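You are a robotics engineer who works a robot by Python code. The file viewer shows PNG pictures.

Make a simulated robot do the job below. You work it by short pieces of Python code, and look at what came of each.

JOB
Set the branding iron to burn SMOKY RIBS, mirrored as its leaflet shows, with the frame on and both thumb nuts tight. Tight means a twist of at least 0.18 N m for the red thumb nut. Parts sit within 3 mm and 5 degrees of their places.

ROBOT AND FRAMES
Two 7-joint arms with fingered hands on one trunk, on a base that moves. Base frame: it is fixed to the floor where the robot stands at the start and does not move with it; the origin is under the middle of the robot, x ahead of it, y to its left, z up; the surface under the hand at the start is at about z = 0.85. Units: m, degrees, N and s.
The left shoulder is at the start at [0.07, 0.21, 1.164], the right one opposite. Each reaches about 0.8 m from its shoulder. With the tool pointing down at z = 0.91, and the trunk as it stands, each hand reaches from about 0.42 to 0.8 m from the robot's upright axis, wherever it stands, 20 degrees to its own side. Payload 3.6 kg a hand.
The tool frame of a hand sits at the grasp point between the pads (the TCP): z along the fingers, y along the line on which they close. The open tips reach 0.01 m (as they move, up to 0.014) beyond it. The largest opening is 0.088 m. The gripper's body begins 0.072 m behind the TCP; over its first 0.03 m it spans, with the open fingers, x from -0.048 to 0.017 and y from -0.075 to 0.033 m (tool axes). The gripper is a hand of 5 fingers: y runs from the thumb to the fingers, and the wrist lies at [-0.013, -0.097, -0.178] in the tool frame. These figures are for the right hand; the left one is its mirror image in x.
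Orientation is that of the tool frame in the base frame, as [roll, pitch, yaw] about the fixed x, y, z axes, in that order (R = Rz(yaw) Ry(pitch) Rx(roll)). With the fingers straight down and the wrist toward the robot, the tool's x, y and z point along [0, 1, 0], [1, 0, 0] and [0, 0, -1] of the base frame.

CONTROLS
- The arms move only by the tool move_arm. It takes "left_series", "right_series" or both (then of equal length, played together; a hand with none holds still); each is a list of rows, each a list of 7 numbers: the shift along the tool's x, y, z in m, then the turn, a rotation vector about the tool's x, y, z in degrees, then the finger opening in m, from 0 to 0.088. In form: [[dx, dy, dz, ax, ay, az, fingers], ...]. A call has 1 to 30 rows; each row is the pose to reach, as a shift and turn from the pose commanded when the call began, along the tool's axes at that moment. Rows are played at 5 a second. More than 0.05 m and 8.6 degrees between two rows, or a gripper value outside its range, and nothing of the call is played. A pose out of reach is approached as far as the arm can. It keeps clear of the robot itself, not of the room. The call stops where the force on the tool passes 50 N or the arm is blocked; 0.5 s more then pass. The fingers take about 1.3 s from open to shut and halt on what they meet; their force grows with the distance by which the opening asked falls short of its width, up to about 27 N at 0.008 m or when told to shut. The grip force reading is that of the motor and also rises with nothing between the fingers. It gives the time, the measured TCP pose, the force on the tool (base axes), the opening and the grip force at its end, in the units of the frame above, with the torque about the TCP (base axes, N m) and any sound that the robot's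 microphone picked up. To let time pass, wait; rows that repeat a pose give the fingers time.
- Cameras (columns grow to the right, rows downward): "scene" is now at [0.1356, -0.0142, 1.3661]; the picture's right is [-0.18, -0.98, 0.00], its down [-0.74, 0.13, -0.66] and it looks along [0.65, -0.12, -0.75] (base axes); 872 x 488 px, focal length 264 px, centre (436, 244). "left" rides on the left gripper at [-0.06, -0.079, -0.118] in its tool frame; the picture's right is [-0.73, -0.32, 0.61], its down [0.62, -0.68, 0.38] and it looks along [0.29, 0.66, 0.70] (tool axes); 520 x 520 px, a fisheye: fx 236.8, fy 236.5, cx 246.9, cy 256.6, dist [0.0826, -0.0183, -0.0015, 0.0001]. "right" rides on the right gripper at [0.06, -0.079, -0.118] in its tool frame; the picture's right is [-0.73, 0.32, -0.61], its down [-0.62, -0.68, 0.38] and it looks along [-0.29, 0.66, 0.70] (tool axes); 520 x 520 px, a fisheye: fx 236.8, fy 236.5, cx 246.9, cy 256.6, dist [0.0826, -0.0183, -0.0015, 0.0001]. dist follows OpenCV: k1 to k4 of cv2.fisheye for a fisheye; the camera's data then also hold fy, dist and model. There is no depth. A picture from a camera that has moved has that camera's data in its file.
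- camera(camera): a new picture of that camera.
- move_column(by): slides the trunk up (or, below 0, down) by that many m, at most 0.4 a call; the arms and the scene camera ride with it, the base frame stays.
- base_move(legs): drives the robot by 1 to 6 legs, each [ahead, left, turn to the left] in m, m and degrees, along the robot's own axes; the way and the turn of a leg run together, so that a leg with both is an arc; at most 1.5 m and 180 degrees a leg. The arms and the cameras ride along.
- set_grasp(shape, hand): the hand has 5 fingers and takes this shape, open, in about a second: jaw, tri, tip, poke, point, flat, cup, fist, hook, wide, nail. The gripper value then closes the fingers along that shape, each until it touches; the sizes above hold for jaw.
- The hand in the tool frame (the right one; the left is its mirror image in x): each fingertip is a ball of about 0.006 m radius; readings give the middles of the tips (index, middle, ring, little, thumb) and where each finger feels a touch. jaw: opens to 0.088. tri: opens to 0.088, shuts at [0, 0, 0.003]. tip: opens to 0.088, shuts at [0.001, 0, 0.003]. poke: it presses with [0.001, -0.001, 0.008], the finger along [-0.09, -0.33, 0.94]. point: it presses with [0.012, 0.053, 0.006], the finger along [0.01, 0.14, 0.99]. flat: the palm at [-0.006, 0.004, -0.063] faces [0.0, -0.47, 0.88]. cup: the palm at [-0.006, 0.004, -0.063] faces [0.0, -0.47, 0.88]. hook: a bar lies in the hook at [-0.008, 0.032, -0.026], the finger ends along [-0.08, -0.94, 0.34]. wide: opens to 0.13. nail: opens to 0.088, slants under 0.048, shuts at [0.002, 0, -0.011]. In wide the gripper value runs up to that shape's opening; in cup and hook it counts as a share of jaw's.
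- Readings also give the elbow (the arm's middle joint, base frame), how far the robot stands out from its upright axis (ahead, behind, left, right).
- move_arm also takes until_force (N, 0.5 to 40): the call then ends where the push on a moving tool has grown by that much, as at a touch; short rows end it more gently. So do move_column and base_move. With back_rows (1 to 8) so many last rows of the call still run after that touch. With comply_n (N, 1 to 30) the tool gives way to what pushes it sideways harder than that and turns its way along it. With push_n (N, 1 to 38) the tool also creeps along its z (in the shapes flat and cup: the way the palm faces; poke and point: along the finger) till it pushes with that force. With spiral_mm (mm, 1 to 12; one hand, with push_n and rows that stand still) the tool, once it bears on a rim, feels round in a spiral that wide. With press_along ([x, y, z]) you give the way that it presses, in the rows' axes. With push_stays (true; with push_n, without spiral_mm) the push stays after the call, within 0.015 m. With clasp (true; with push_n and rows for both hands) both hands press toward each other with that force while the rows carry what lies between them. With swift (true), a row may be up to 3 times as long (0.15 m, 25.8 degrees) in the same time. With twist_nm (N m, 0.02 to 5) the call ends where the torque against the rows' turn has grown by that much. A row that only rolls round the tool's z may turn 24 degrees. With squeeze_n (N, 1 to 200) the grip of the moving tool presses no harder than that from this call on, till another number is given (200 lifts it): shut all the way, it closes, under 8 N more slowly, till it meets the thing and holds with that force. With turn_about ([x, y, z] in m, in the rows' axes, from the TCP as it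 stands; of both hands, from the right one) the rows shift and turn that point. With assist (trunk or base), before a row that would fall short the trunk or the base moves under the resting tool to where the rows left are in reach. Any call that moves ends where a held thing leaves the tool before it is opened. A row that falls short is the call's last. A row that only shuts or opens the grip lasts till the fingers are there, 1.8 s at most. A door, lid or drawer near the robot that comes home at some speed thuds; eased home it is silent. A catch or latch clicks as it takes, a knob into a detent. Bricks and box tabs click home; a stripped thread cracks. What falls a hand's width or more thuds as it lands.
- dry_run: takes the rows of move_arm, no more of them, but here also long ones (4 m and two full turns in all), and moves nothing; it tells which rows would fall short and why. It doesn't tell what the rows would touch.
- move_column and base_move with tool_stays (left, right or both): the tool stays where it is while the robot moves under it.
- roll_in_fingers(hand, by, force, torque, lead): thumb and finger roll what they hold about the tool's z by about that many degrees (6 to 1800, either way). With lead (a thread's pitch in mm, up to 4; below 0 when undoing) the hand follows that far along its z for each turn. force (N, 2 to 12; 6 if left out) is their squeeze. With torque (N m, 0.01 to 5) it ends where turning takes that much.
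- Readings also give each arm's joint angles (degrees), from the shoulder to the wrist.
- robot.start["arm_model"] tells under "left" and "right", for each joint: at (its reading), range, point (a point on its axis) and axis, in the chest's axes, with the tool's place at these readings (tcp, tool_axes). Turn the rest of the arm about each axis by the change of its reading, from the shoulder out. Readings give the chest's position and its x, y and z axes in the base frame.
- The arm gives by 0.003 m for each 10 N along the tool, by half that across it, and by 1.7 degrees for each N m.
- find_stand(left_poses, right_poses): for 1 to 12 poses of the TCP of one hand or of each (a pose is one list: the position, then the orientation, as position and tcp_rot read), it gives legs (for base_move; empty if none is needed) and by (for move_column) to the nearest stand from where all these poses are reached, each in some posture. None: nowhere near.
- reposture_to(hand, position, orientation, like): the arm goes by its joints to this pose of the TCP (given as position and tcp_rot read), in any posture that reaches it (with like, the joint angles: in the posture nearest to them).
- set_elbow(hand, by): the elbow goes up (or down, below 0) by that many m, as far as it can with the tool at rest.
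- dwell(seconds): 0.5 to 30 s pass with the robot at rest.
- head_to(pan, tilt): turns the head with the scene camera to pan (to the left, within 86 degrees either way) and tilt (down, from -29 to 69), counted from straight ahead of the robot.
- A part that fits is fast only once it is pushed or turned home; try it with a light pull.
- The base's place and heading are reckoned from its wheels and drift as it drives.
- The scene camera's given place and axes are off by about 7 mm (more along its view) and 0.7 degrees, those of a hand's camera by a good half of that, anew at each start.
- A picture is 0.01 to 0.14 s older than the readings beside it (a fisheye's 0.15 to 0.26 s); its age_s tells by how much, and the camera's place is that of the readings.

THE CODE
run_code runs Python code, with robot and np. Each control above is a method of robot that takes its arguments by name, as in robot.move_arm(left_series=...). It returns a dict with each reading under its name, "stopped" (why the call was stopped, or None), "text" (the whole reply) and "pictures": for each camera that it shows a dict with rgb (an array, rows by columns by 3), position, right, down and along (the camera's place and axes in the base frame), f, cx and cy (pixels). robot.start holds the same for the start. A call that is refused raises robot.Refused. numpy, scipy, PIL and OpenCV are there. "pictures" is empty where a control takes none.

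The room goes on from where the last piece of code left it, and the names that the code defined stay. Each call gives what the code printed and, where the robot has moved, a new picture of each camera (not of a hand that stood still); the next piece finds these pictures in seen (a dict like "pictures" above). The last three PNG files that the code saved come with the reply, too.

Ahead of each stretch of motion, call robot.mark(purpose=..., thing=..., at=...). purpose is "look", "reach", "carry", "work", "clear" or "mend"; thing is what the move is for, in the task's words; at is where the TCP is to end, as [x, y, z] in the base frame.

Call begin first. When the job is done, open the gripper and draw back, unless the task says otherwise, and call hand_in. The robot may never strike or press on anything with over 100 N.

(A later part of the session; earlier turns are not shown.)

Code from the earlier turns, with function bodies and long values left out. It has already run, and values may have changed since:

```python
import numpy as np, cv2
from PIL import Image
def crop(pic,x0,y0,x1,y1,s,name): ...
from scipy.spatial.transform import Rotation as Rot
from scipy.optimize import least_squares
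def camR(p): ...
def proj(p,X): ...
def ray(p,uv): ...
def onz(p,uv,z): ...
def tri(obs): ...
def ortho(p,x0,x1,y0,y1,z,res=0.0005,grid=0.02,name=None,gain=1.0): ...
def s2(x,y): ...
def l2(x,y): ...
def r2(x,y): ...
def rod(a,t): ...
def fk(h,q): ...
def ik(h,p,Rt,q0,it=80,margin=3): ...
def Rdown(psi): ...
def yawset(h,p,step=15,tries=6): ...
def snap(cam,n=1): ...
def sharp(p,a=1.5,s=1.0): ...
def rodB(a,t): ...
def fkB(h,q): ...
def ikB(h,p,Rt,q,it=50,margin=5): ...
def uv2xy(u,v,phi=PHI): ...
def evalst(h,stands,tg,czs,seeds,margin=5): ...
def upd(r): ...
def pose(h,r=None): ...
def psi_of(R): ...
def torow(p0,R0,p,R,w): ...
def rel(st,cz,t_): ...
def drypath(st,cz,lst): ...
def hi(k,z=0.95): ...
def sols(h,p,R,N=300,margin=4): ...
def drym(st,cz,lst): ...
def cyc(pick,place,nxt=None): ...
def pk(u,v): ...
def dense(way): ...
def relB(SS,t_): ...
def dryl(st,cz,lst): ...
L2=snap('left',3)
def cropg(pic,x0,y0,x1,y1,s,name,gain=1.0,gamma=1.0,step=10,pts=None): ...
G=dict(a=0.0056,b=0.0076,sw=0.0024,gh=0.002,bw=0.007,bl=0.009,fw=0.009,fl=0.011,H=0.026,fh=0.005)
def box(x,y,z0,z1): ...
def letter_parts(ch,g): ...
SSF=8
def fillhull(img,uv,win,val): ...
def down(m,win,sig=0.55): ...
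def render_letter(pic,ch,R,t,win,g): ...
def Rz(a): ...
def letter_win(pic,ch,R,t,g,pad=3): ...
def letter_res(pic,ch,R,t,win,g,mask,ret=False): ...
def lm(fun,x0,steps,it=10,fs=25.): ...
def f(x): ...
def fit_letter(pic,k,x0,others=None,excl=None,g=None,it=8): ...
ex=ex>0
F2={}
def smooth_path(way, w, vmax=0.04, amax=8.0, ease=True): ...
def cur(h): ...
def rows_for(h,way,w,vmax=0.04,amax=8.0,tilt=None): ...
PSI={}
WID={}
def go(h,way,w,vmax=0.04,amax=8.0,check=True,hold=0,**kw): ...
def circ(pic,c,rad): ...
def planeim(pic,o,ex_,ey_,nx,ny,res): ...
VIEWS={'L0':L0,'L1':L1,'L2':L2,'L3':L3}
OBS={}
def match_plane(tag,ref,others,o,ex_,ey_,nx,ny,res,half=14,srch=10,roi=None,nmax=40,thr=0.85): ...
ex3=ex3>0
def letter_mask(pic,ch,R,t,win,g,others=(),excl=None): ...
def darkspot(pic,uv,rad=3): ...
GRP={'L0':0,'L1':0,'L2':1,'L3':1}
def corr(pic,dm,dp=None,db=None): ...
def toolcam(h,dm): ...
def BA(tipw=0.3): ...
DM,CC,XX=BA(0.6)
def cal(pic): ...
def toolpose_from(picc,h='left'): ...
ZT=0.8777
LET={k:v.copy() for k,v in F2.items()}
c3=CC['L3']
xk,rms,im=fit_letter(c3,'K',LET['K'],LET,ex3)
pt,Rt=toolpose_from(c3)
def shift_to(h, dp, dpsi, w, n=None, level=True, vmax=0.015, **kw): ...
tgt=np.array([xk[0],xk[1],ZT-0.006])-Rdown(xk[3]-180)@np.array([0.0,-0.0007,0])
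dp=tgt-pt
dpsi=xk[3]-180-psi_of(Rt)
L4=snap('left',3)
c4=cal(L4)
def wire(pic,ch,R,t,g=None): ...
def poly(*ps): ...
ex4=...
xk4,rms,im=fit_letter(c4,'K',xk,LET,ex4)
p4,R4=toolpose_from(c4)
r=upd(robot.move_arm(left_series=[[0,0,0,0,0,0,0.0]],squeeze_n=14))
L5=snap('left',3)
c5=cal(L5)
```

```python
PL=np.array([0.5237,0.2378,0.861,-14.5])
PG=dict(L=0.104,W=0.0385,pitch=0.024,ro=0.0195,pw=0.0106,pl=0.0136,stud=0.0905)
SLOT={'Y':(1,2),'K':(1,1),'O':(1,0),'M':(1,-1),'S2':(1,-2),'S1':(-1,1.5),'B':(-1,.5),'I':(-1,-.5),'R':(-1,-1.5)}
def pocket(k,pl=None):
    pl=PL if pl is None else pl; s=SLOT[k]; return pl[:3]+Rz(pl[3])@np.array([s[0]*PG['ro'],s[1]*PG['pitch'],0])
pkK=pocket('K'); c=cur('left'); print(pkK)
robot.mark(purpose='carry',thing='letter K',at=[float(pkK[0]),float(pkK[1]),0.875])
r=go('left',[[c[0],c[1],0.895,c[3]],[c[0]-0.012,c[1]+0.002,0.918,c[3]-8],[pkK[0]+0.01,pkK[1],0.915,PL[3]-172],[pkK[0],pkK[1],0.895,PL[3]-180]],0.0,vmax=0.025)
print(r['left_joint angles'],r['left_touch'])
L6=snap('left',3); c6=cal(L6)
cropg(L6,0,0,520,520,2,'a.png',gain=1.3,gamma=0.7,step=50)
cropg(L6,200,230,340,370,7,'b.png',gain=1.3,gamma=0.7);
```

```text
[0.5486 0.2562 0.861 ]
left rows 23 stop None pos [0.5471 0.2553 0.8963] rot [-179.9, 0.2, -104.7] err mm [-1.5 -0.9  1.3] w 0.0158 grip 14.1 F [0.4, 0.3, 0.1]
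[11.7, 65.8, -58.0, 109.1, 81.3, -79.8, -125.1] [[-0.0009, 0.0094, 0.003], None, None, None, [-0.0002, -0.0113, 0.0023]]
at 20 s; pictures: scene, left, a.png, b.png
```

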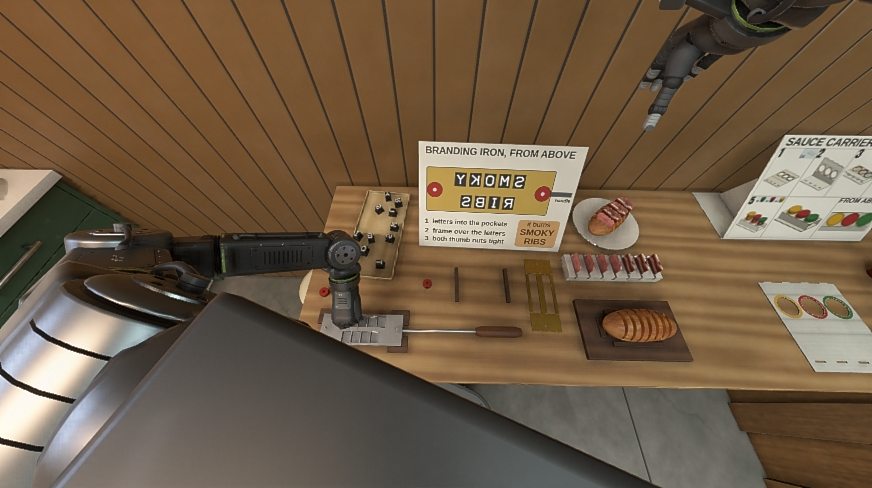

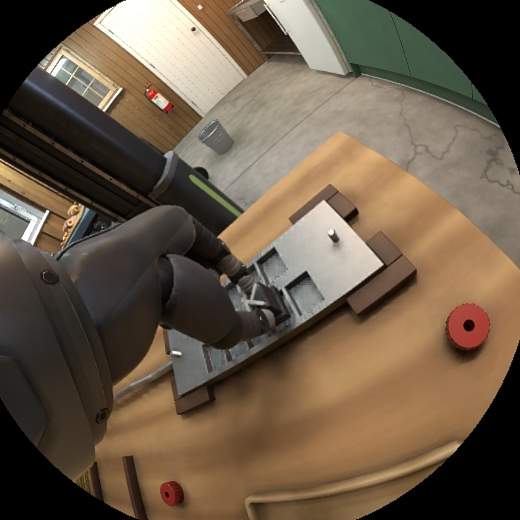

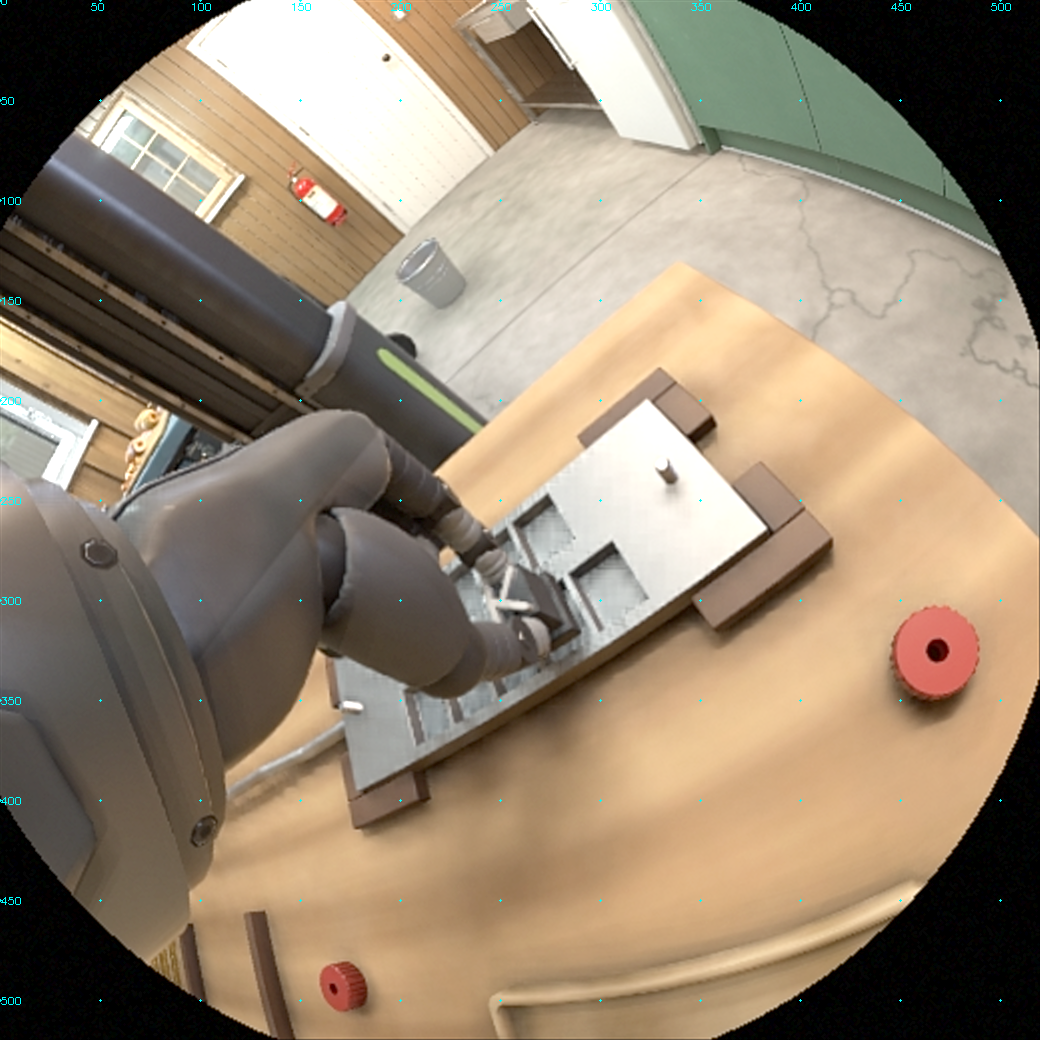

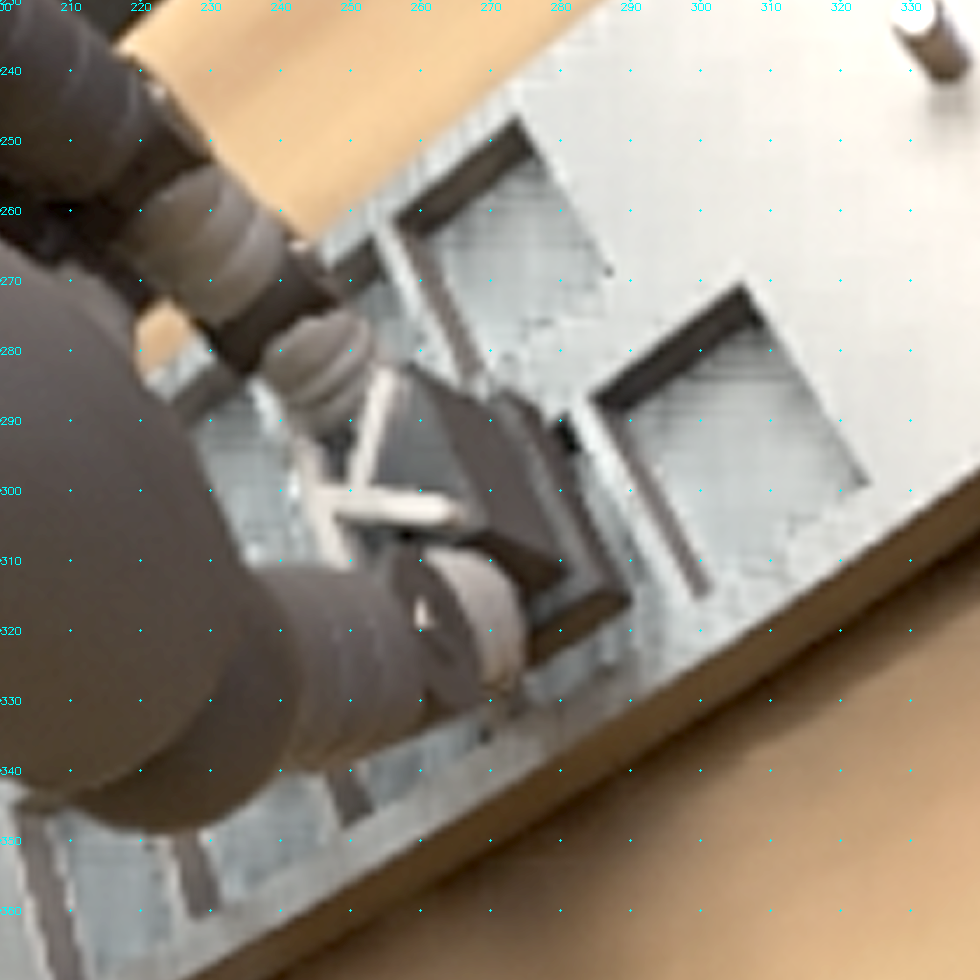

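```python
cropg(L6,300,180,400,290,8,'a.png')
cropg(L6,150,330,230,410,10,'b.png',gain=1.2,gamma=0.8)
a=cropg(L2,300,440,400,520,6,None,gain=1.3); b=cropg(L2,460,300,520,380,6,None,gain=1.3); Image.fromarray(np.hstack([a,b])).save('c.png')
print(darkspot(L6,(468,325),6),darkspot(L6,(166,494),2),darkspot(L4,(269,480),5),darkspot(L4,(468,104),3))
```

```text
[467.9795 325.3854] [166.3911 493.866 ] [269.0675 480.1436] [468.4219 103.8094]
at 20 s; pictures: a.png, b.png, c.png
```

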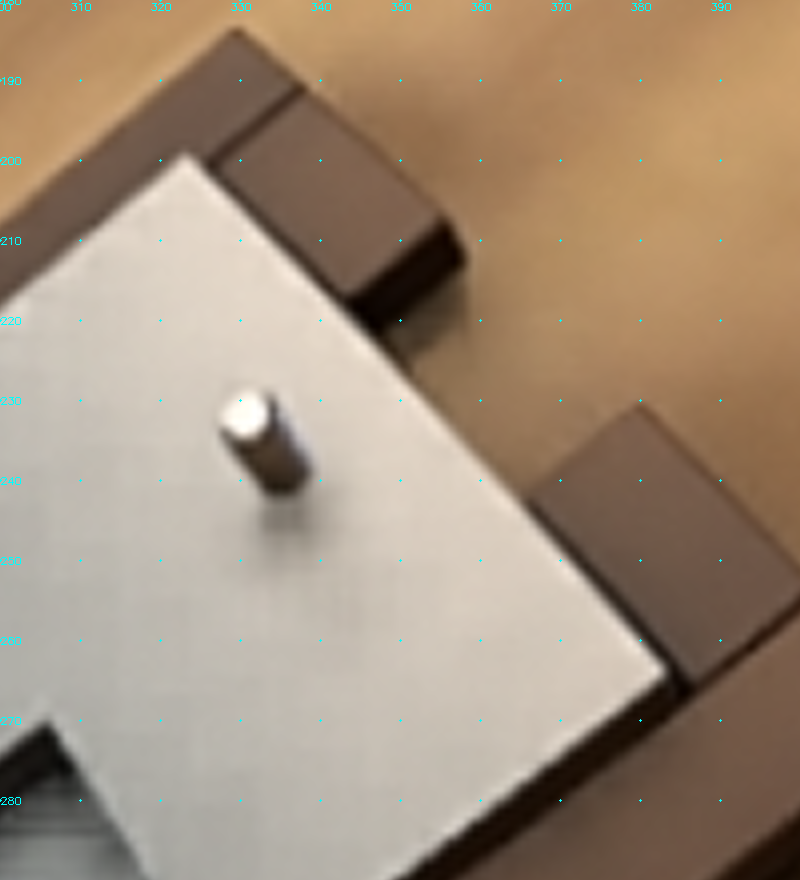

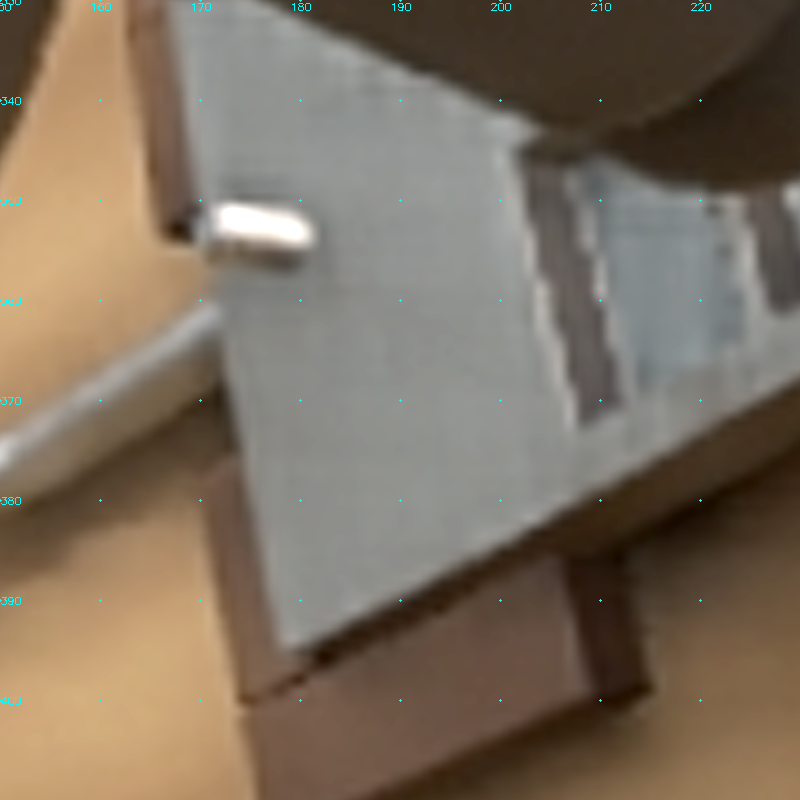

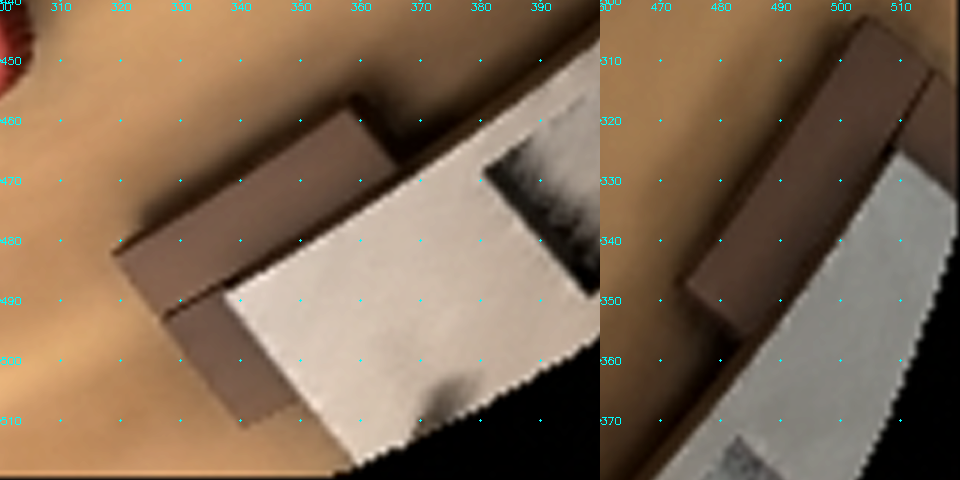

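```python
from scipy.ndimage import map_coordinates
VIEWS.update(L4=L4,L6=L6); GRP.update(L4=1,L6=1)
OBS['nutB']['L6']=darkspot(L6,(468,325),6); OBS['nutA']['L6']=darkspot(L6,(166,494),2); OBS['nutB']['L4']=darkspot(L4,(269,480),5); OBS['nutA']['L4']=darkspot(L4,(468,104),3)
for k in ['K','B','S1','T','Y']:
    x,rms,im=fit_letter(c4,k,LET[k],LET,ex4,it=5); OBS['let'+k]['L4']=proj(c4,x[:3]-[0,0,0.006])
PK=['L','W','pitch','ro','pw','pl']
def plate_edges(step=0.003,slots=None,outline=True):
    # each sample: coefficients (u,v) on params [1,L,W,pitch,ro,pw,pl], and direction
    E=[]
    def c(**k): return np.array([k.get(n,0.) for n in ['one']+PK])
    if outline:
        for s in (-1,1):
            for t in np.arange(-0.1,0.1001,step): E.append((c(W=s),c(one=t),(0,1),(s,0),0))
            for t in np.arange(-0.035,0.0351,step): E.append((c(one=t),c(L=s),(1,0),(0,s),0))
    for k,(a,b) in SLOT.items():
        if slots is not None and k not in slots: continue
        for s in (-1,1):
            for t in np.linspace(-0.008,0.008,7): E.append((c(ro=a,pl=s),c(pitch=b,one=t),(0,1),(-s,0),1))
            for t in np.linspace(-0.011,0.011,9): E.append((c(ro=a,one=t),c(pitch=b,pw=s),(1,0),(0,-s),1))
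    return dict(U=np.array([e[0] for e in E]),V=np.array([e[1] for e in E]),D=np.array([e[2] for e in E],float),N=np.array([e[3] for e in E],float),kind=np.array([e[4] for e in E]))
def edge_pts(E,pl,pg):
    g=np.array([1]+[pg[k] for k in PK]); return np.c_[E['U']@g,E['V']@g,np.zeros(len(E['U']))]@Rz(pl[3]).T+pl[:3]
def find_edges(pic,X,Dw,excl=None,rng_=2.0,thr=7,use=None):
    uv=proj(pic,X); t=proj(pic,X+Dw*0.001)-uv; t/=np.linalg.norm(t,axis=1)[:,None]; n=np.c_[-t[:,1],t[:,0]]
    s=np.arange(-rng_-1,rng_+1.01,0.25); I=pic['rgb'].astype(np.float32); prof=0
    for o in (-1,0,1):
        P_=uv[:,None]+s[None,:,None]*n[:,None]+o*t[:,None]
        prof=prof+np.stack([map_coordinates(I[...,c],[P_[...,1],P_[...,0]],order=1,mode='nearest') for c in range(3)],-1)/3
    gr=np.linalg.norm(prof[:,4:]-prof[:,:-4],axis=-1)/np.sqrt(3); ss=s[2:-2]
    from scipy.ndimage import gaussian_filter1d
    gr=gaussian_filter1d(gr,1.5,axis=1); i=(gr*np.exp(-0.5*(ss/(rng_*1.5))**2)).argmax(1); ii=np.clip(i,1,len(ss)-2); a=np.arange(len(X))
    g0,g1,g2=gr[a,ii-1],gr[a,ii],gr[a,ii+1]; off=ss[ii]+0.25*np.clip(0.5*(g0-g2)/np.minimum(g0-2*g1+g2,-1e-6),-1,1)
    ok=(g1>thr)&(np.abs(off)<rng_)&(i==ii)&(uv.min(1)>3)&(uv.max(1)<516)&(np.hypot(uv[:,0]-246.9,uv[:,1]-256.6)<280)
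    if excl is not None: q=np.clip(np.round(uv).astype(int),0,519); ok&=~excl[q[:,1],q[:,0]]
    if use is not None: ok&=use
    return ok,uv+off[:,None]*n,n
def plate_meas(pic,pl,pg,excl,rng_=2.0,slots=None):
    E=plate_edges(slots=slots); X=edge_pts(E,pl,pg); Q=Rz(pl[3]); Dw=np.c_[E['D'],np.zeros(len(X))]@Q.T; Nw=np.c_[E['N'],np.zeros(len(X))]@Q.T
    v=pic['position']-X; face=np.sum(v*Nw,1)/np.linalg.norm(v,axis=1)
    use=np.where(E['kind']==1,face>0.25,(face>0.3)|(face<0))
    ok,uv,n=find_edges(pic,X,Dw,excl,rng_,use=use)
    return {k:E[k][ok] for k in E},uv[ok],n[ok]
HAND=poly([(0,230),(60,250),(120,218),(165,202),(190,208),(222,236),(250,268),(256,280),(275,284),(292,316),(276,328),(268,335),(240,342),(222,352),(195,346),(165,328),(150,360),(118,385),(112,430),(80,480),(0,480)])
HAND=cv2.dilate(HAND.astype(np.uint8),np.ones((5,5)))>0
EXC={'L0':cv2.dilate(poly([(200,300),(250,330),(285,350),(300,390),(200,390)]).astype(np.uint8),np.ones((5,5)))>0,'L1':None,'L2':None,'L6':HAND}
def o2uv(v,x,y): return proj(CC[v],np.array([0.62-y*0.0002,0.37-x*0.0002,0.861]))
OBS['FL']={'L6':np.array((383.5,264)),'L2':np.array((337.2,488.3)),'L1':o2uv('L1',208,168),'L0':o2uv('L0',210,167)}
OBS['FR']={'L6':np.array((178.2,395.3)),'L2':np.array((509.3,324.8)),'L1':o2uv('L1',1213,430),'L0':o2uv('L0',1212,428)}
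OBS['NL']={'L6':np.array((323.2,199)),'L1':o2uv('L1',110,535),'L0':o2uv('L0',108,534)}
TIPOBS=[(np.array([0.0003,0.0248,0.0036]),(244,270.5)),(np.array([0.0002,-0.0274,0.0028]),(273,339.5))]
def BA2(EM=None,tipw=0.2,pl0=None):
    vs=list(VIEWS); pts=[k for k in OBS if len(OBS[k])>1]; nv=9+6*len(vs)
    def cams(x): return {v:corr(VIEWS[v],x[:6],x[9+6*i:15+6*i],x[6:9] if GRP[v]==0 else None) for i,v in enumerate(vs)}
    rays={v:(np.array([i for i,k in enumerate(pts) if v in OBS[k]],int),np.array([camR(VIEWS[v]).T@ray(VIEWS[v],OBS[k][v]) for k in pts if v in OBS[k]]).reshape(-1,3),np.array([OBS[k][v] for k in pts if v in OBS[k]]).reshape(-1,2)) for v in vs}
    wt=np.array([0.7 if k.startswith('lf') else 1.5 if k.startswith('let') else 1.0 for k in pts])
    def solve(C):
        A=np.zeros((len(pts),3,3)); b=np.zeros((len(pts),3)); X=None
        for rep in range(2):
            A[:]=0;b[:]=0
            for v in vs:
                idx,d,_=rays[v]; d=d@camR(C[v]).T; M=np.eye(3)-d[:,:,None]*d[:,None,:]
                if X is not None: M=M/np.sum((X[idx]-C[v]['position'])**2,1)[:,None,None]
                A[idx]+=M; b[idx]+=M@C[v]['position']
            X=np.linalg.solve(A,b[...,None])[...,0]
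        return X
    def plp(x): return PL+x[nv:nv+4]*[1,1,1,500],{**PG,**{k:PG[k]+d for k,d in zip(PK,x[nv+4:])}}
    def f(x):
        C=cams(x); X=solve(C); r=[((proj(C[v],X[rays[v][0]])-rays[v][2])*wt[rays[v][0],None]/0.3).ravel() for v in vs]
        r+=[x[:3]/0.0025,x[3:6]/np.radians(0.35),x[6:8]/0.005,[x[8]/0.01],(x[9:nv].reshape(-1,6)/([0.0005]*3+[np.radians(0.08)]*3)).ravel(),x[nv:]/0.01]
        tc=toolcam('left',x[:6]); r+=[(proj(tc,t_)-uv_)*tipw for t_,uv_ in TIPOBS]
        zz=np.array([X[i,2] for i,k in enumerate(pts) if k.startswith('let')]); r.append((zz-zz.mean())/0.0004)
        if EM:
            pl,pg=plp(x)
            for v,(E,uv,n) in EM.items(): r.append(np.sum((proj(C[v],edge_pts(E,pl,pg))-uv)*n,1)/0.7)
        return np.concatenate(r)
    s=least_squares(f,np.zeros(nv+10),loss='soft_l1',f_scale=1.0,x_scale=0.001)
    cov=np.linalg.inv(s.jac.T@s.jac); sd=np.sqrt(np.diag(cov)); x=s.x; C=cams(x); X=solve(C)
    print('mount t mm',(x[:3]*1000).round(2),'+-',(sd[:3]*1000).round(2),'r deg',np.degrees(x[3:6]).round(2),'+-',np.degrees(sd[3:6]).round(2),'drift',x[6:9],'rms',np.sqrt(np.mean(s.fun**2)))
    for i,v in enumerate(vs): print(v,(x[9+6*i:12+6*i]*1000).round(1),np.degrees(x[12+6*i:15+6*i]).round(2))
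    return x[:6],C,dict(zip(pts,X)),*plp(x)
DM,CC,XX,_,_=BA2()
for k in XX:
    if not k.startswith('lf'): print(k,XX[k],[(proj(CC[v],XX[k])-OBS[k][v]).round(1).tolist() for v in OBS[k]] if not k.startswith('let') else '')
print(toolcam('left',DM)['position'])
d=XX['FL']-XX['FR']; yaw=np.degrees(np.arctan2(-d[0],d[1])); PL=np.r_[(XX['FR']+XX['NL'])/2,yaw]; print(PL)
for it in range(2):
    EM={v:plate_meas(CC[v],PL,PG,EXC[v],2.0 if it==0 else 1.3) for v in EXC}
    DM,CC,XX,PL,PG=BA2(EM); print(PL,{k:round(v*1000,2) for k,v in PG.items()},toolcam('left',DM)['position'])
cropg(L6,160,190,400,410,5,'a.png',gain=1.1,gamma=0.8,step=50,pts=proj(CC['L6'],edge_pts(plate_edges(0.006),PL,PG)));
```

```text
mount t mm [-0.88  0.24 -0.  ] +- [1.39 0.95 1.59] r deg [-0.1  -0.15 -0.37] +- [0.18 0.16 0.22] drift [-0.0031  0.0014  0.0045] rms 0.3474626394671061
L0 [-0.2 -0.2 -0.1] [-0.07  0.02 -0.01]
L1 [ 0.2  0.2 -0.3] [ 0.04 -0.01  0.03]
L2 [0.3 0.1 0.8] [ 0.   -0.01 -0.  ]
L3 [-0.1 -0.5 -0.1] [-0.02  0.01 -0.04]
L4 [-0.1  0.3 -0.5] [ 0.02  0.   -0.06]
L6 [ 0.  -0.   0.6] [-0.01  0.01  0.38]
letK [0.7086 0.2368 0.8734] 
letO [0.7495 0.2059 0.8736] 
letB [0.7908 0.183  0.873 ] 
letS1 [0.7753 0.1262 0.8732] 
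letT [0.6941 0.167  0.8734] 
letY [0.9439 0.1077 0.8732] 
letM [0.8135 0.1065 0.8734] 
nutA [0.6064 0.0464 0.8595] [[0.0, 0.1], [0.0, 0.0], [0.2, 0.1], [-0.2, -0.1], [0.0, -0.1], [-0.1, -0.0]]
nutB [0.6488 0.3289 0.8602] [[0.1, -0.1], [0.3, -0.3], [0.1, -0.1], [0.1, -0.2], [0.1, -0.5], [-0.1, -0.1]]
FL [0.5855 0.3278 0.8615] [[-0.1, 0.3], [-0.2, 0.2], [-0.0, 0.2], [-0.3, 0.1]]
FR [0.5328 0.1265 0.8616] [[-0.2, 0.4], [0.1, 0.2], [-0.1, 0.3], [0.0, 0.2]]
NL [0.5117 0.3472 0.8617] [[0.0, -0.1], [0.0, 0.0], [0.1, -0.2]]
[-0.0592 -0.0789 -0.1184]
[  0.5222   0.2368   0.8617 -14.6726]
mount t mm [-1.2   0.46  0.13] +- [1.36 0.94 1.57] r deg [-0.2  -0.16 -0.6 ] +- [0.2  0.16 0.23] drift [-0.0028  0.0003  0.0044] rms 0.38726573976628464
L0 [-0.6 -0.1  0.1] [-0.03  0.03  0.05]
L1 [ 0.6  0.2 -0.5] [ 0.07  0.04 -0.01]
L2 [0.5 0.1 0.7] [ 0.   -0.01  0.  ]
L3 [-0.2 -0.5 -0.2] [-0.01  0.   -0.04]
L4 [-0.2  0.3 -0.7] [ 0.02 -0.01 -0.07]
L6 [ 0.  -0.   1.5] [0.09 0.05 0.37]
[  0.5216   0.2365   0.8613 -14.3368] {'L': np.float64(104.44), 'W': np.float64(38.51), 'pitch': np.float64(24.1), 'ro': np.float64(19.07), 'pw': np.float64(10.72), 'pl': np.float64(13.54), 'stud': 90.5} [-0.0588 -0.0788 -0.1185]
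mount t mm [-1.23  0.48  0.16] +- [1.37 0.94 1.57] r deg [-0.21 -0.15 -0.62] +- [0.2  0.16 0.23] drift [-0.0027  0.0003  0.0044] rms 0.342961509821152
L0 [-0.7 -0.2  0.1] [-0.03  0.03  0.05]
L1 [ 0.6  0.2 -0.5] [ 0.07  0.05 -0.01]
L2 [0.5 0.1 0.7] [ 0.   -0.01  0.  ]
L3 [-0.2 -0.5 -0.2] [-0.01  0.   -0.04]
L4 [-0.2  0.3 -0.7] [ 0.01 -0.01 -0.07]
L6 [ 0.  -0.   1.5] [0.08 0.05 0.36]
[  0.5216   0.2365   0.8613 -14.3219] {'L': np.float64(104.43), 'W': np.float64(38.5), 'pitch': np.float64(24.1), 'ro': np.float64(19.07), 'pw': np.float64(10.72), 'pl': np.float64(13.55), 'stud': 90.5} [-0.0588 -0.0788 -0.1184]
at 20 s; pictures: a.png
```

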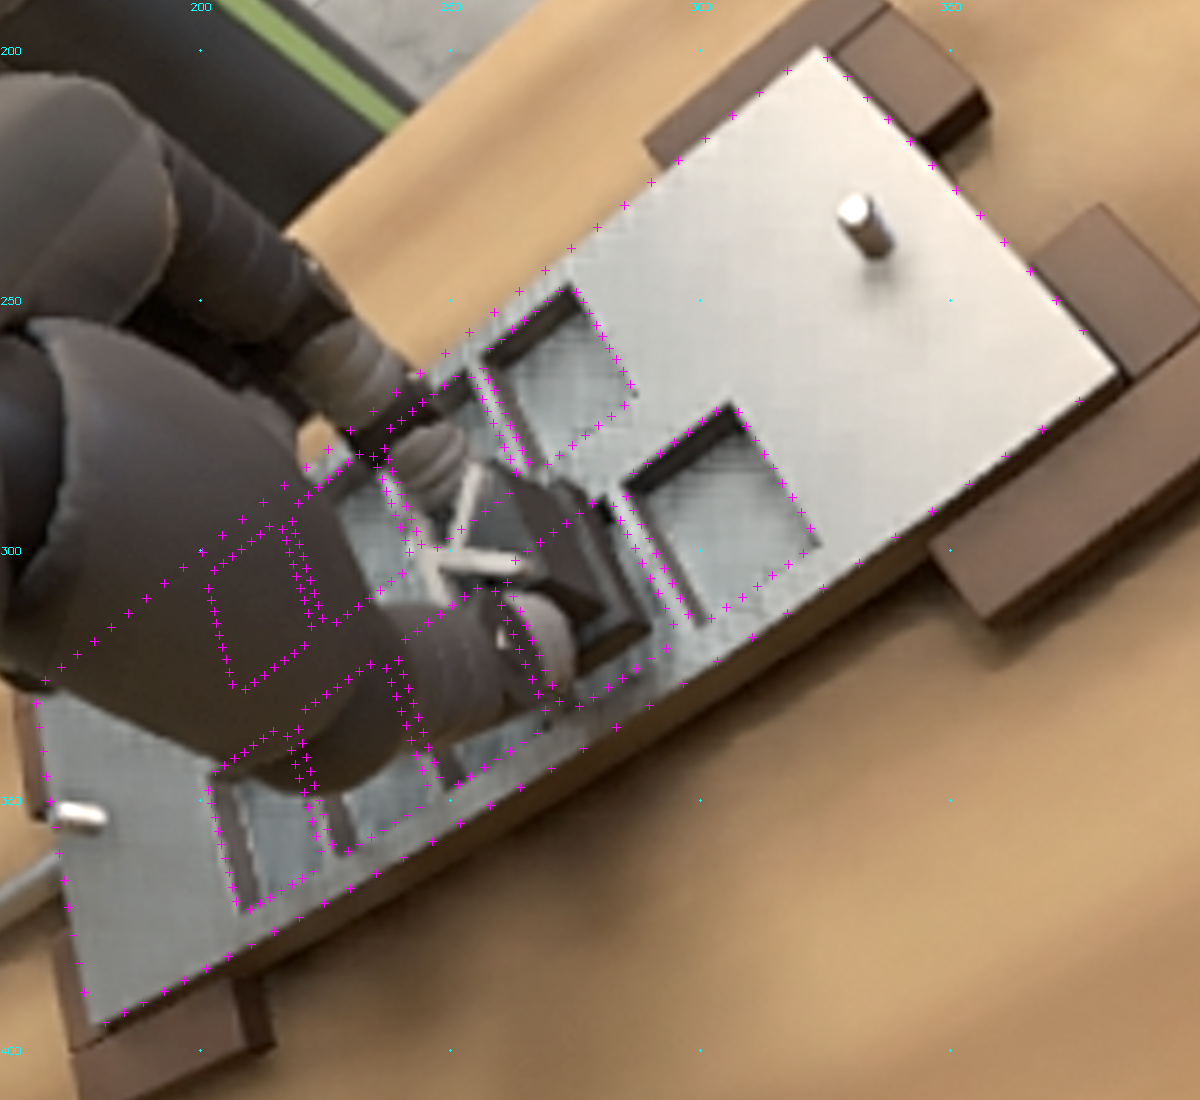

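```python
FACES=[((4,5,6,7),(0,0,1)),((0,1,5,4),(1,0,0)),((1,2,6,5),(0,-1,0)),((2,3,7,6),(-1,0,0)),((3,0,4,7),(0,1,0))]
def render_faces(pic,ch,R,t,win,g):
    foot,body,st=letter_parts(ch,g); sh=((win[3]-win[1])*SSF,(win[2]-win[0])*SSF); lab=np.zeros(sh,np.uint8); cp=R.T@(pic['position']-t)
    def fp(uv,val): 
        q=((uv-np.array(win[:2])+0.5)*SSF-0.5)*16; cv2.fillConvexPoly(lab,cv2.convexHull(np.round(q).astype(np.int32)),val,cv2.LINE_8,4)
    for bi,b in enumerate((foot,body)):
        uv=proj(pic,b@R.T+t)
        for fi,(idx,n) in enumerate(FACES):
            if np.dot(cp-b[list(idx)].mean(0),n)>0: fp(uv[list(idx)],1+bi*3+(0 if fi==0 else 1 if fi%2 else 2))
    uvs=[proj(pic,s@R.T+t) for s in st]
    for uv in uvs: fp(uv,7)
    for uv in uvs: fp(uv[:4],8)
    h,w=win[3]-win[1],win[2]-win[0]
    L=[cv2.resize(cv2.GaussianBlur(cv2.resize((lab==i).astype(np.float32),(w*4,h*4),interpolation=cv2.INTER_AREA),(0,0),2.0),(w,h),interpolation=cv2.INTER_AREA) for i in range(9)]
    return np.stack(L,-1)
def face_res(pic,ch,R,t,win,g,m,ret=False):
    L=render_faces(pic,ch,R,t,win,g); I=255*(pic['rgb'][win[1]:win[3],win[0]:win[2]].astype(np.float32)/255)**0.75
    yy,xx=np.mgrid[0:I.shape[0],0:I.shape[1]]; xx=xx/I.shape[1]-.5; yy=yy/I.shape[0]-.5
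    A=np.concatenate([L,(L[...,0]*xx)[...,None],(L[...,0]*yy)[...,None]],-1)
    Am=A[m]; pr=np.zeros((11,3)); pr[1:7]=65; pr[7:9]=190; wts=np.ones(len(Am))
    for _ in range(2):
        co=pr+np.linalg.solve(Am.T@(Am*wts[:,None])+0.3*np.eye(11),(Am*wts[:,None]).T@(I[m]-Am@pr)); rr=Am@co-I[m]; wts=1/np.sqrt(1+(rr**2).mean(1)/100)
    if ret: return I,A@co
    return rr.ravel()
def held_pose(x,base): return Rot.from_rotvec(x[3:6],degrees=True).as_matrix()@Rot.from_euler('xz',[180,base],degrees=True).as_matrix(),np.array(x[:3])
def fit_held(pic,ch,base,x0,excl,free=(0,1,2,3,4,5),prior=None,g=None,it=10,h='left'):
    # pose in the tool frame; base: heading of the letter's up in tool xy (deg)
    g=g or G; tc=dict(toolcam(h,DM)); tc['rgb']=pic['rgb']; x0=np.array(x0,float); free=list(free); stp=np.array([3e-4]*3+[1.2]*3)
    for rep in range(2):
        R,t=held_pose(x0,base); win=letter_win(tc,ch,R,t,g,4); d=1-render_faces(tc,ch,R,t,win,g)[...,0]
        m=(cv2.dilate((d>0.3).astype(np.uint8),np.ones((5,5) if rep==0 else (3,3)))>0)&~excl[win[1]:win[3],win[0]:win[2]]
        def f(a):
            x=x0.copy(); x[free]=a; r=face_res(tc,ch,*held_pose(x,base),win,g,m)
            if prior is not None: r=np.r_[r,np.repeat((x-prior[0])/prior[1]*3,60)]
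            return r
        a,rms=lm(f,x0[free],stp[free],it=it,fs=12); x0[free]=a
    I,Mo=face_res(tc,ch,*held_pose(x0,base),win,g,m,True); Mo[~m]*=0.5
    return x0,rms,np.vstack([cv2.resize(np.clip(z,0,255).astype(np.uint8),None,fx=7,fy=7,interpolation=cv2.INTER_CUBIC) for z in (I,Mo)])
def hcat(ims):
    H=max(i.shape[0] for i in ims); return np.hstack([np.pad(i,((0,H-i.shape[0]),(0,4),(0,0))) for i in ims])
ZT=0.8733+0.006
p4,R4=toolpose_from(CC['L4']); k4=R4.T@(XX['letK']+[0,0,0.006]-p4); print('K in tool at L4',k4)
exH=poly([(150,200),(222,236),(245,270),(253,277),(250,281),(247,283),(243,288),(236,290),(228,290),(236,309),(258,307),(268,308),(275,316),(276,330),(260,360),(150,370)])
exH6=poly([(150,200),(222,236),(245,270),(254,277),(254,282),(251,287),(247,291),(238,291),(228,290),(236,309),(258,307),(268,308),(275,316),(276,330),(260,360),(150,370)])
out=[]
x4,rms,im=fit_held(L4,'K',-90,[*k4,0,0,0],ex4,free=(0,1,3,4,5)); print('L4',x4*[1e3,1e3,1e3,1,1,1],rms); out.append(im)
x5,rms,im=fit_held(L5,'K',-90,[k4[0],k4[1]+0.003,k4[2],0,0,0],exH,free=(0,1,3,4,5)); print('L5',x5*[1e3,1e3,1e3,1,1,1],rms); out.append(im)
x6,rms,im=fit_held(L6,'K',-90,x5+[0,0,0.003,0,0,0],exH6,free=(0,2,3,4,5)); print('L6',x6*[1e3,1e3,1e3,1,1,1],rms); out.append(im)
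x6b,rms,im=fit_held(L6,'K',-90,x6,exH6); print('L6 free',x6b*[1e3,1e3,1e3,1,1,1],rms); out.append(im)
Image.fromarray(hcat(out)).save('a.png')
```

```text
K in tool at L4 [-0.0001 -0.0035 -0.0071]
L4 [-0.1791 -3.5092 -7.1092  0.0016  1.4472 -0.7228] 9.236255881412053
L5 [ 0.1491  0.3857 -7.1092 -0.1595  0.6409 -0.7325] 8.514035710580439
L6 [-0.8158  0.3857 -1.1867  1.6971  3.1512 -0.4348] 17.013944237083315
L6 free [-0.8794  0.3011 -1.2785  1.5293  3.2232 -0.4412] 17.032408831007515
at 20 s; pictures: a.png
```

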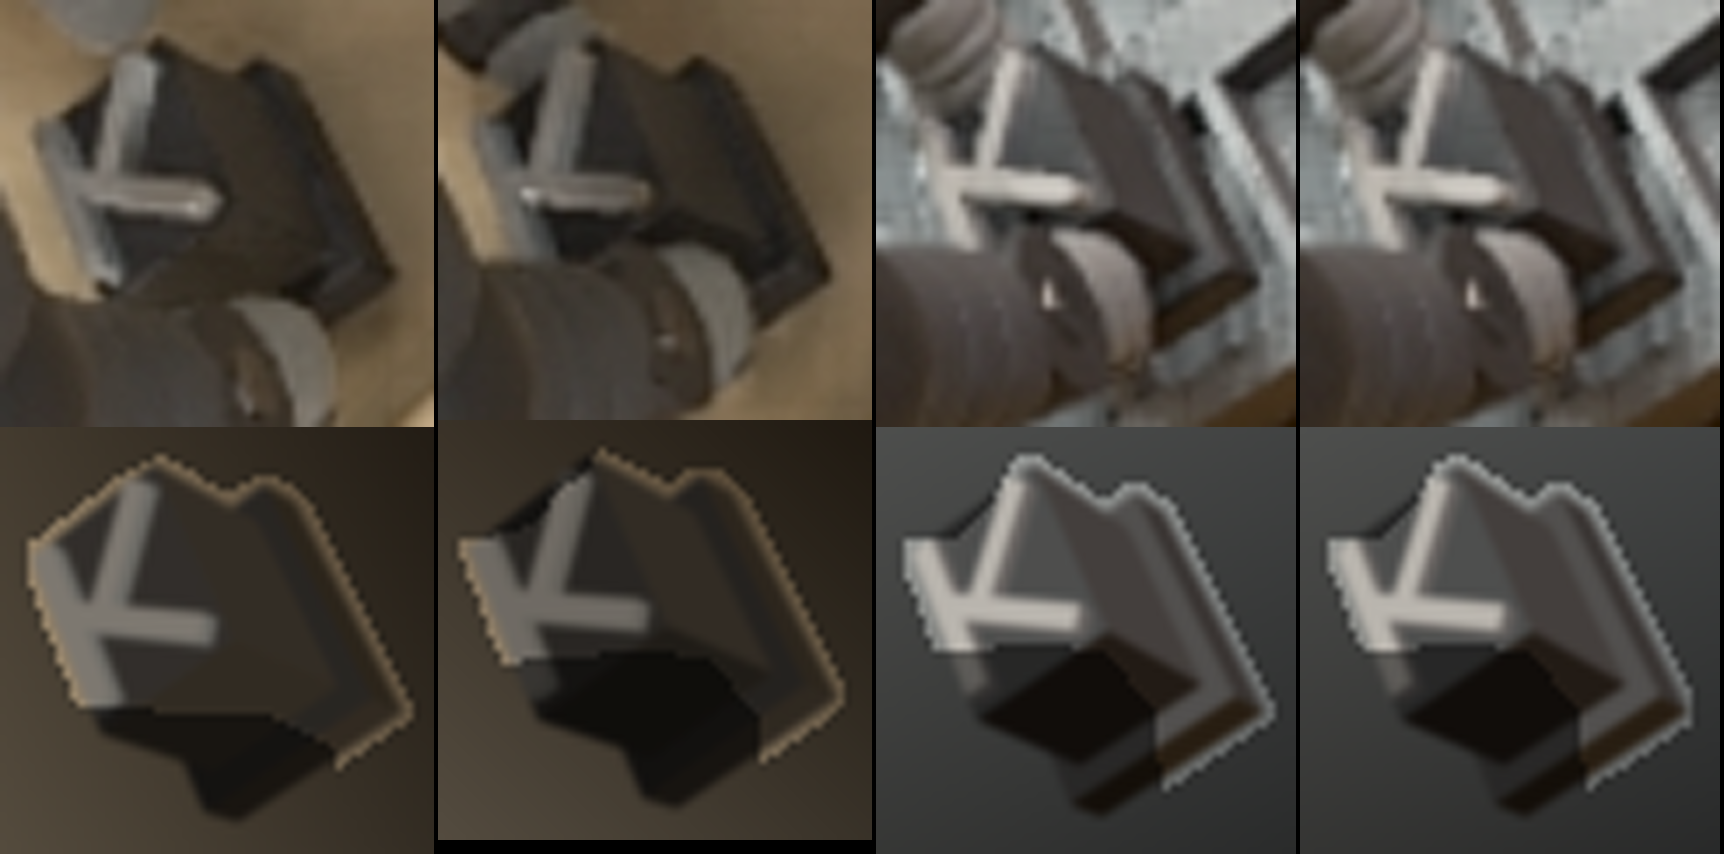

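```python
def locate(pic,excl,pl=None,slots=None,c0=None,sig=(0.0015,0.3)):
    pl=PL if pl is None else pl; d=np.zeros(6); base=cal(pic)
    if c0 is not None: d=np.array(c0,float)
    for rng_ in (3.5,2.0,1.3):
        c=corr(pic,DM,d); E,uv,n=plate_meas(c,pl,PG,excl,rng_,slots); X=edge_pts(E,pl,PG)
        f=lambda a: np.r_[np.sum((proj(corr(pic,DM,a),X)-uv)*n,1)/0.5,a[:3]/sig[0],a[3:5]/np.radians(0.15),a[5]/np.radians(sig[1])]
        s=least_squares(f,d,loss='soft_l1',x_scale=0.001); d=s.x
    print('locate n',len(X),'rms px',round(0.5*np.sqrt(np.mean(s.fun[:-6]**2)),2),'d',(d[:3]*1000).round(1),np.degrees(d[3:]).round(2))
    return corr(pic,DM,d),d
def foot_err(c,x,base,k,flip=0):
    pt,Rt=toolpose_from(c); Rl,tl=held_pose(x,base); Rw=Rt@Rl; fb=pt+Rt@tl+Rw@np.array([0,0,-G['H']+0.002])
    e=pocket(k)-fb; yaw=np.degrees(np.arctan2(Rw[1,0],Rw[0,0])); dy=(PL[3]+flip-yaw+180)%360-180
    print('foot->pocket mm (u,v,z)',(Rz(PL[3]).T@e*1000).round(2),'bottom over rim',round((-e[2]-0.002)*1000,1),'dyaw',round(dy,1),'tilt',np.degrees(Rz(PL[3]).T@Rw[:,2])[:2].round(1))
    return e,dy,-e[2]-0.002
c6,d6=locate(L6,HAND); e,dy,hh=foot_err(c6,x6,-90,'K')
r=shift_to('left',[e[0],e[1],-(hh-0.0025)],dy,0.0,n=2)
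L7=snap('left',3); c7,d7=locate(L7,HAND,c0=d6)
x7,rms,im=fit_held(L7,'K',-90,x6,exH6,free=(0,2,3,4,5)); print(x7*[1e3,1e3,1e3,1,1,1],rms); e,dy,hh=foot_err(c7,x7,-90,'K')
Image.fromarray(im).save('b.png')
cropg(L7,210,240,330,360,8,'a.png',gain=1.1,gamma=0.7,step=50,pts=proj(c7,edge_pts(plate_edges(0.006),PL,PG)));
```

```text
locate n 158 rms px 0.2 d [ 0.1 -0.5  1.8] [0.21 0.04 0.3 ]
foot->pocket mm (u,v,z) [ -1.26  -0.5  -10.81] bottom over rim 8.8 dyaw -0.4 tilt [-1.6  2.8]
left stop None pos [0.5486, 0.255, 0.8882] rot [-180.0, 0.2, -104.6] w 0.0158 grip 13.8 F [0.0, 0.0, -1.0] tips [[-0.0007, 0.0126, 0.0041], [-0.0005, -0.0134, 0.0018]]
locate n 156 rms px 0.2 d [-0.1 -1.4 -0.1] [ 0.17  0.12 -0.05]
[-0.7783  0.3857 -1.2032  2.7357  1.4506 -0.1745] 16.194496122028667
foot->pocket mm (u,v,z) [-1.06 -0.66 -3.96] bottom over rim 2.0 dyaw 0.0 tilt [-2.7  1.2]
at 21 s; pictures: scene, left, b.png, a.png
```

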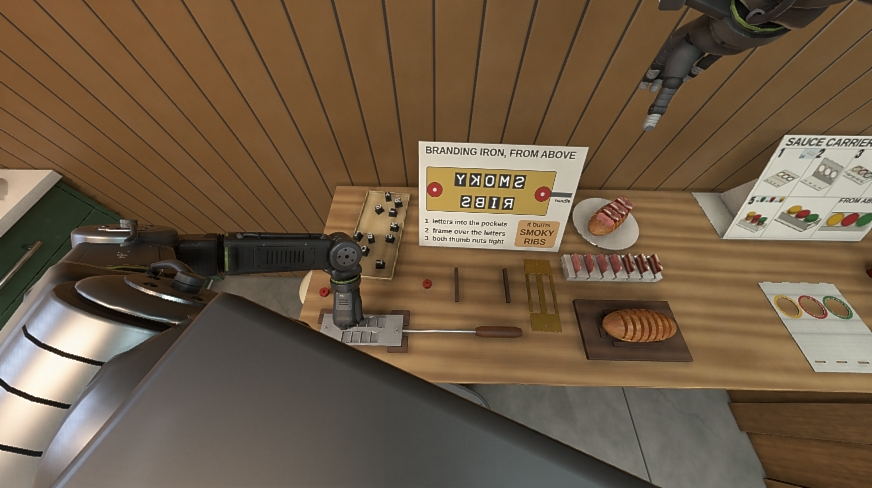

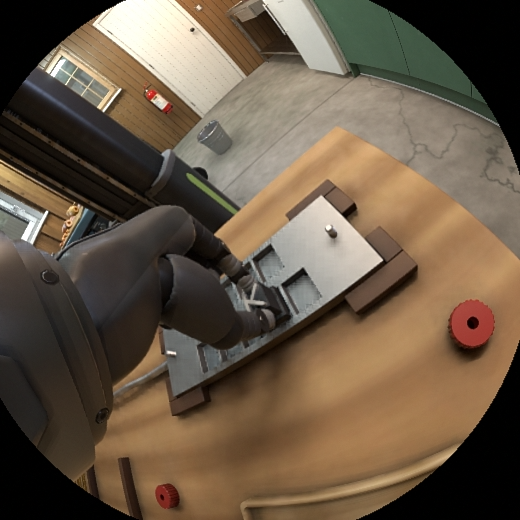

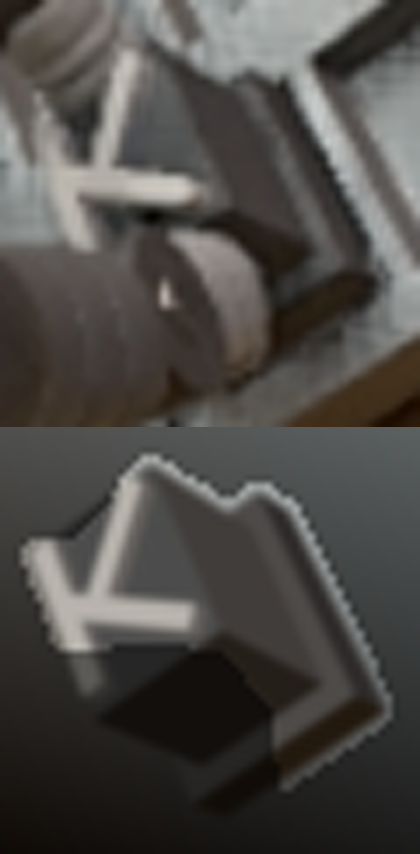

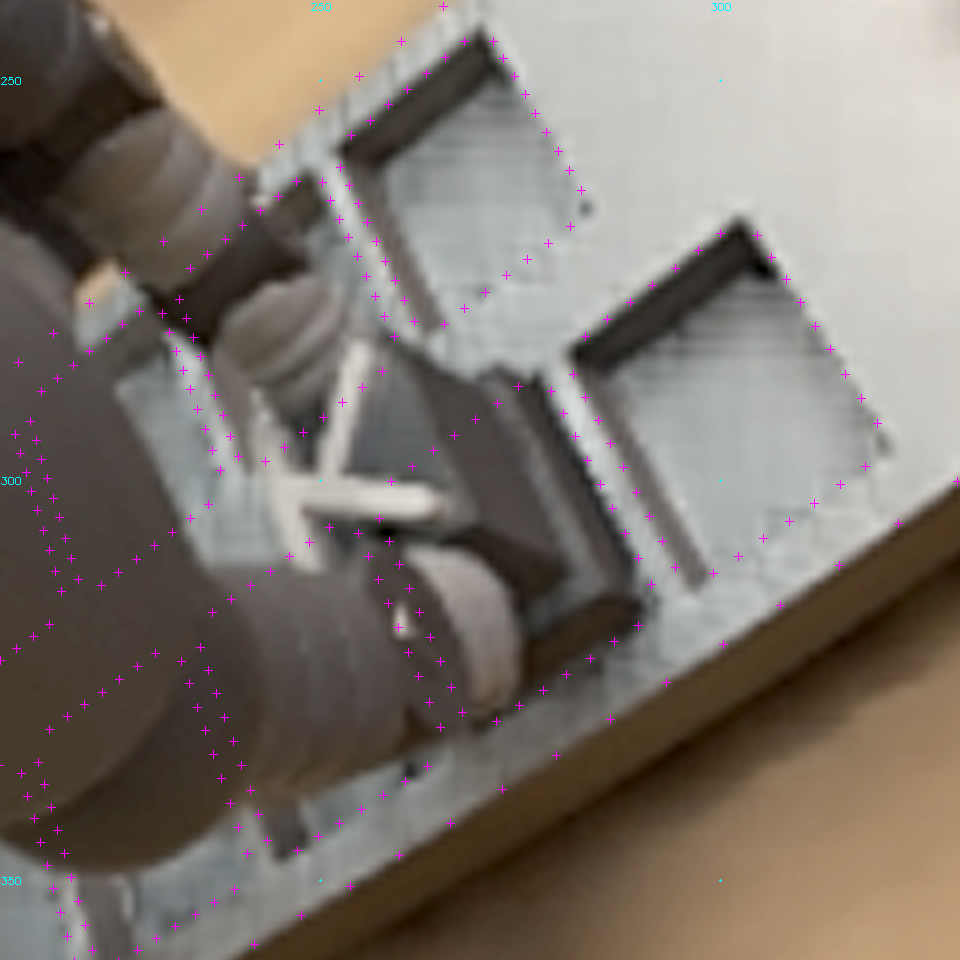

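```python
def insert(h,e,dy,depth,w=0.0,uf=3.0,step=0.0015,lead=1):
    p0,R0=pose(h); rows=[]; n=int(np.ceil(depth/step))
    for i in range(lead): rows.append([*map(float,R0.T@np.array([e[0],e[1],-0.0003*(i+1)])),0,0,float(-dy),w])
    for i in range(1,n+1): rows.append([*map(float,R0.T@np.array([e[0],e[1],-i*depth/n])),0,0,float(-dy),w])
    r=upd(robot.move_arm(**{h+'_series':rows},until_force=uf)); PSI[h]+=dy
    print('stop',r['stopped'],'pos',r[h+'_position'],'sank mm',round((p0[2]-r[h+'_position'][2])*1000,1),'w',r[h+'_width'],'F',r[h+'_ft_force'],[l for l in r['text'].split('\n') if 'sound' in l or 'heard' in l])
    return r
r=insert('left',e,0,0.012)
L8=snap('left',3); c8,d8=locate(L8,HAND,c0=d7)
x8,rms,im=fit_held(L8,'K',-90,x7,exH6,free=(0,2,3,4,5)); print(x8*[1e3,1e3,1e3,1,1,1],rms); e,dy,hh=foot_err(c8,x8,-90,'K')
cropg(L8,210,240,330,360,8,'a.png',gain=1.1,gamma=0.7,step=50,pts=proj(c8,edge_pts(plate_edges(0.006),PL,PG)));
```

```text
stop stopped in row 5 (left hand): the force on the tool changed by as much as was asked; the commanded pose now lies on the row's line, as far along as the tool got pos [0.5469, 0.2557, 0.8869] sank mm 1.3 w 0.0159 F [-0.4, -0.1, -1.3] []
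locate n 152 rms px 0.19 d [ 0.2  0.5 -0.2] [ 0.28  0.1  -0.06]
[-1.4444  0.3857 -1.8543  3.8336  4.4023 -1.2693] 17.954522441393454
foot->pocket mm (u,v,z) [-0.82 -0.29 -2.37] bottom over rim 0.4 dyaw -1.1 tilt [-3.8  4. ]
at 22 s; pictures: scene, a.png
```

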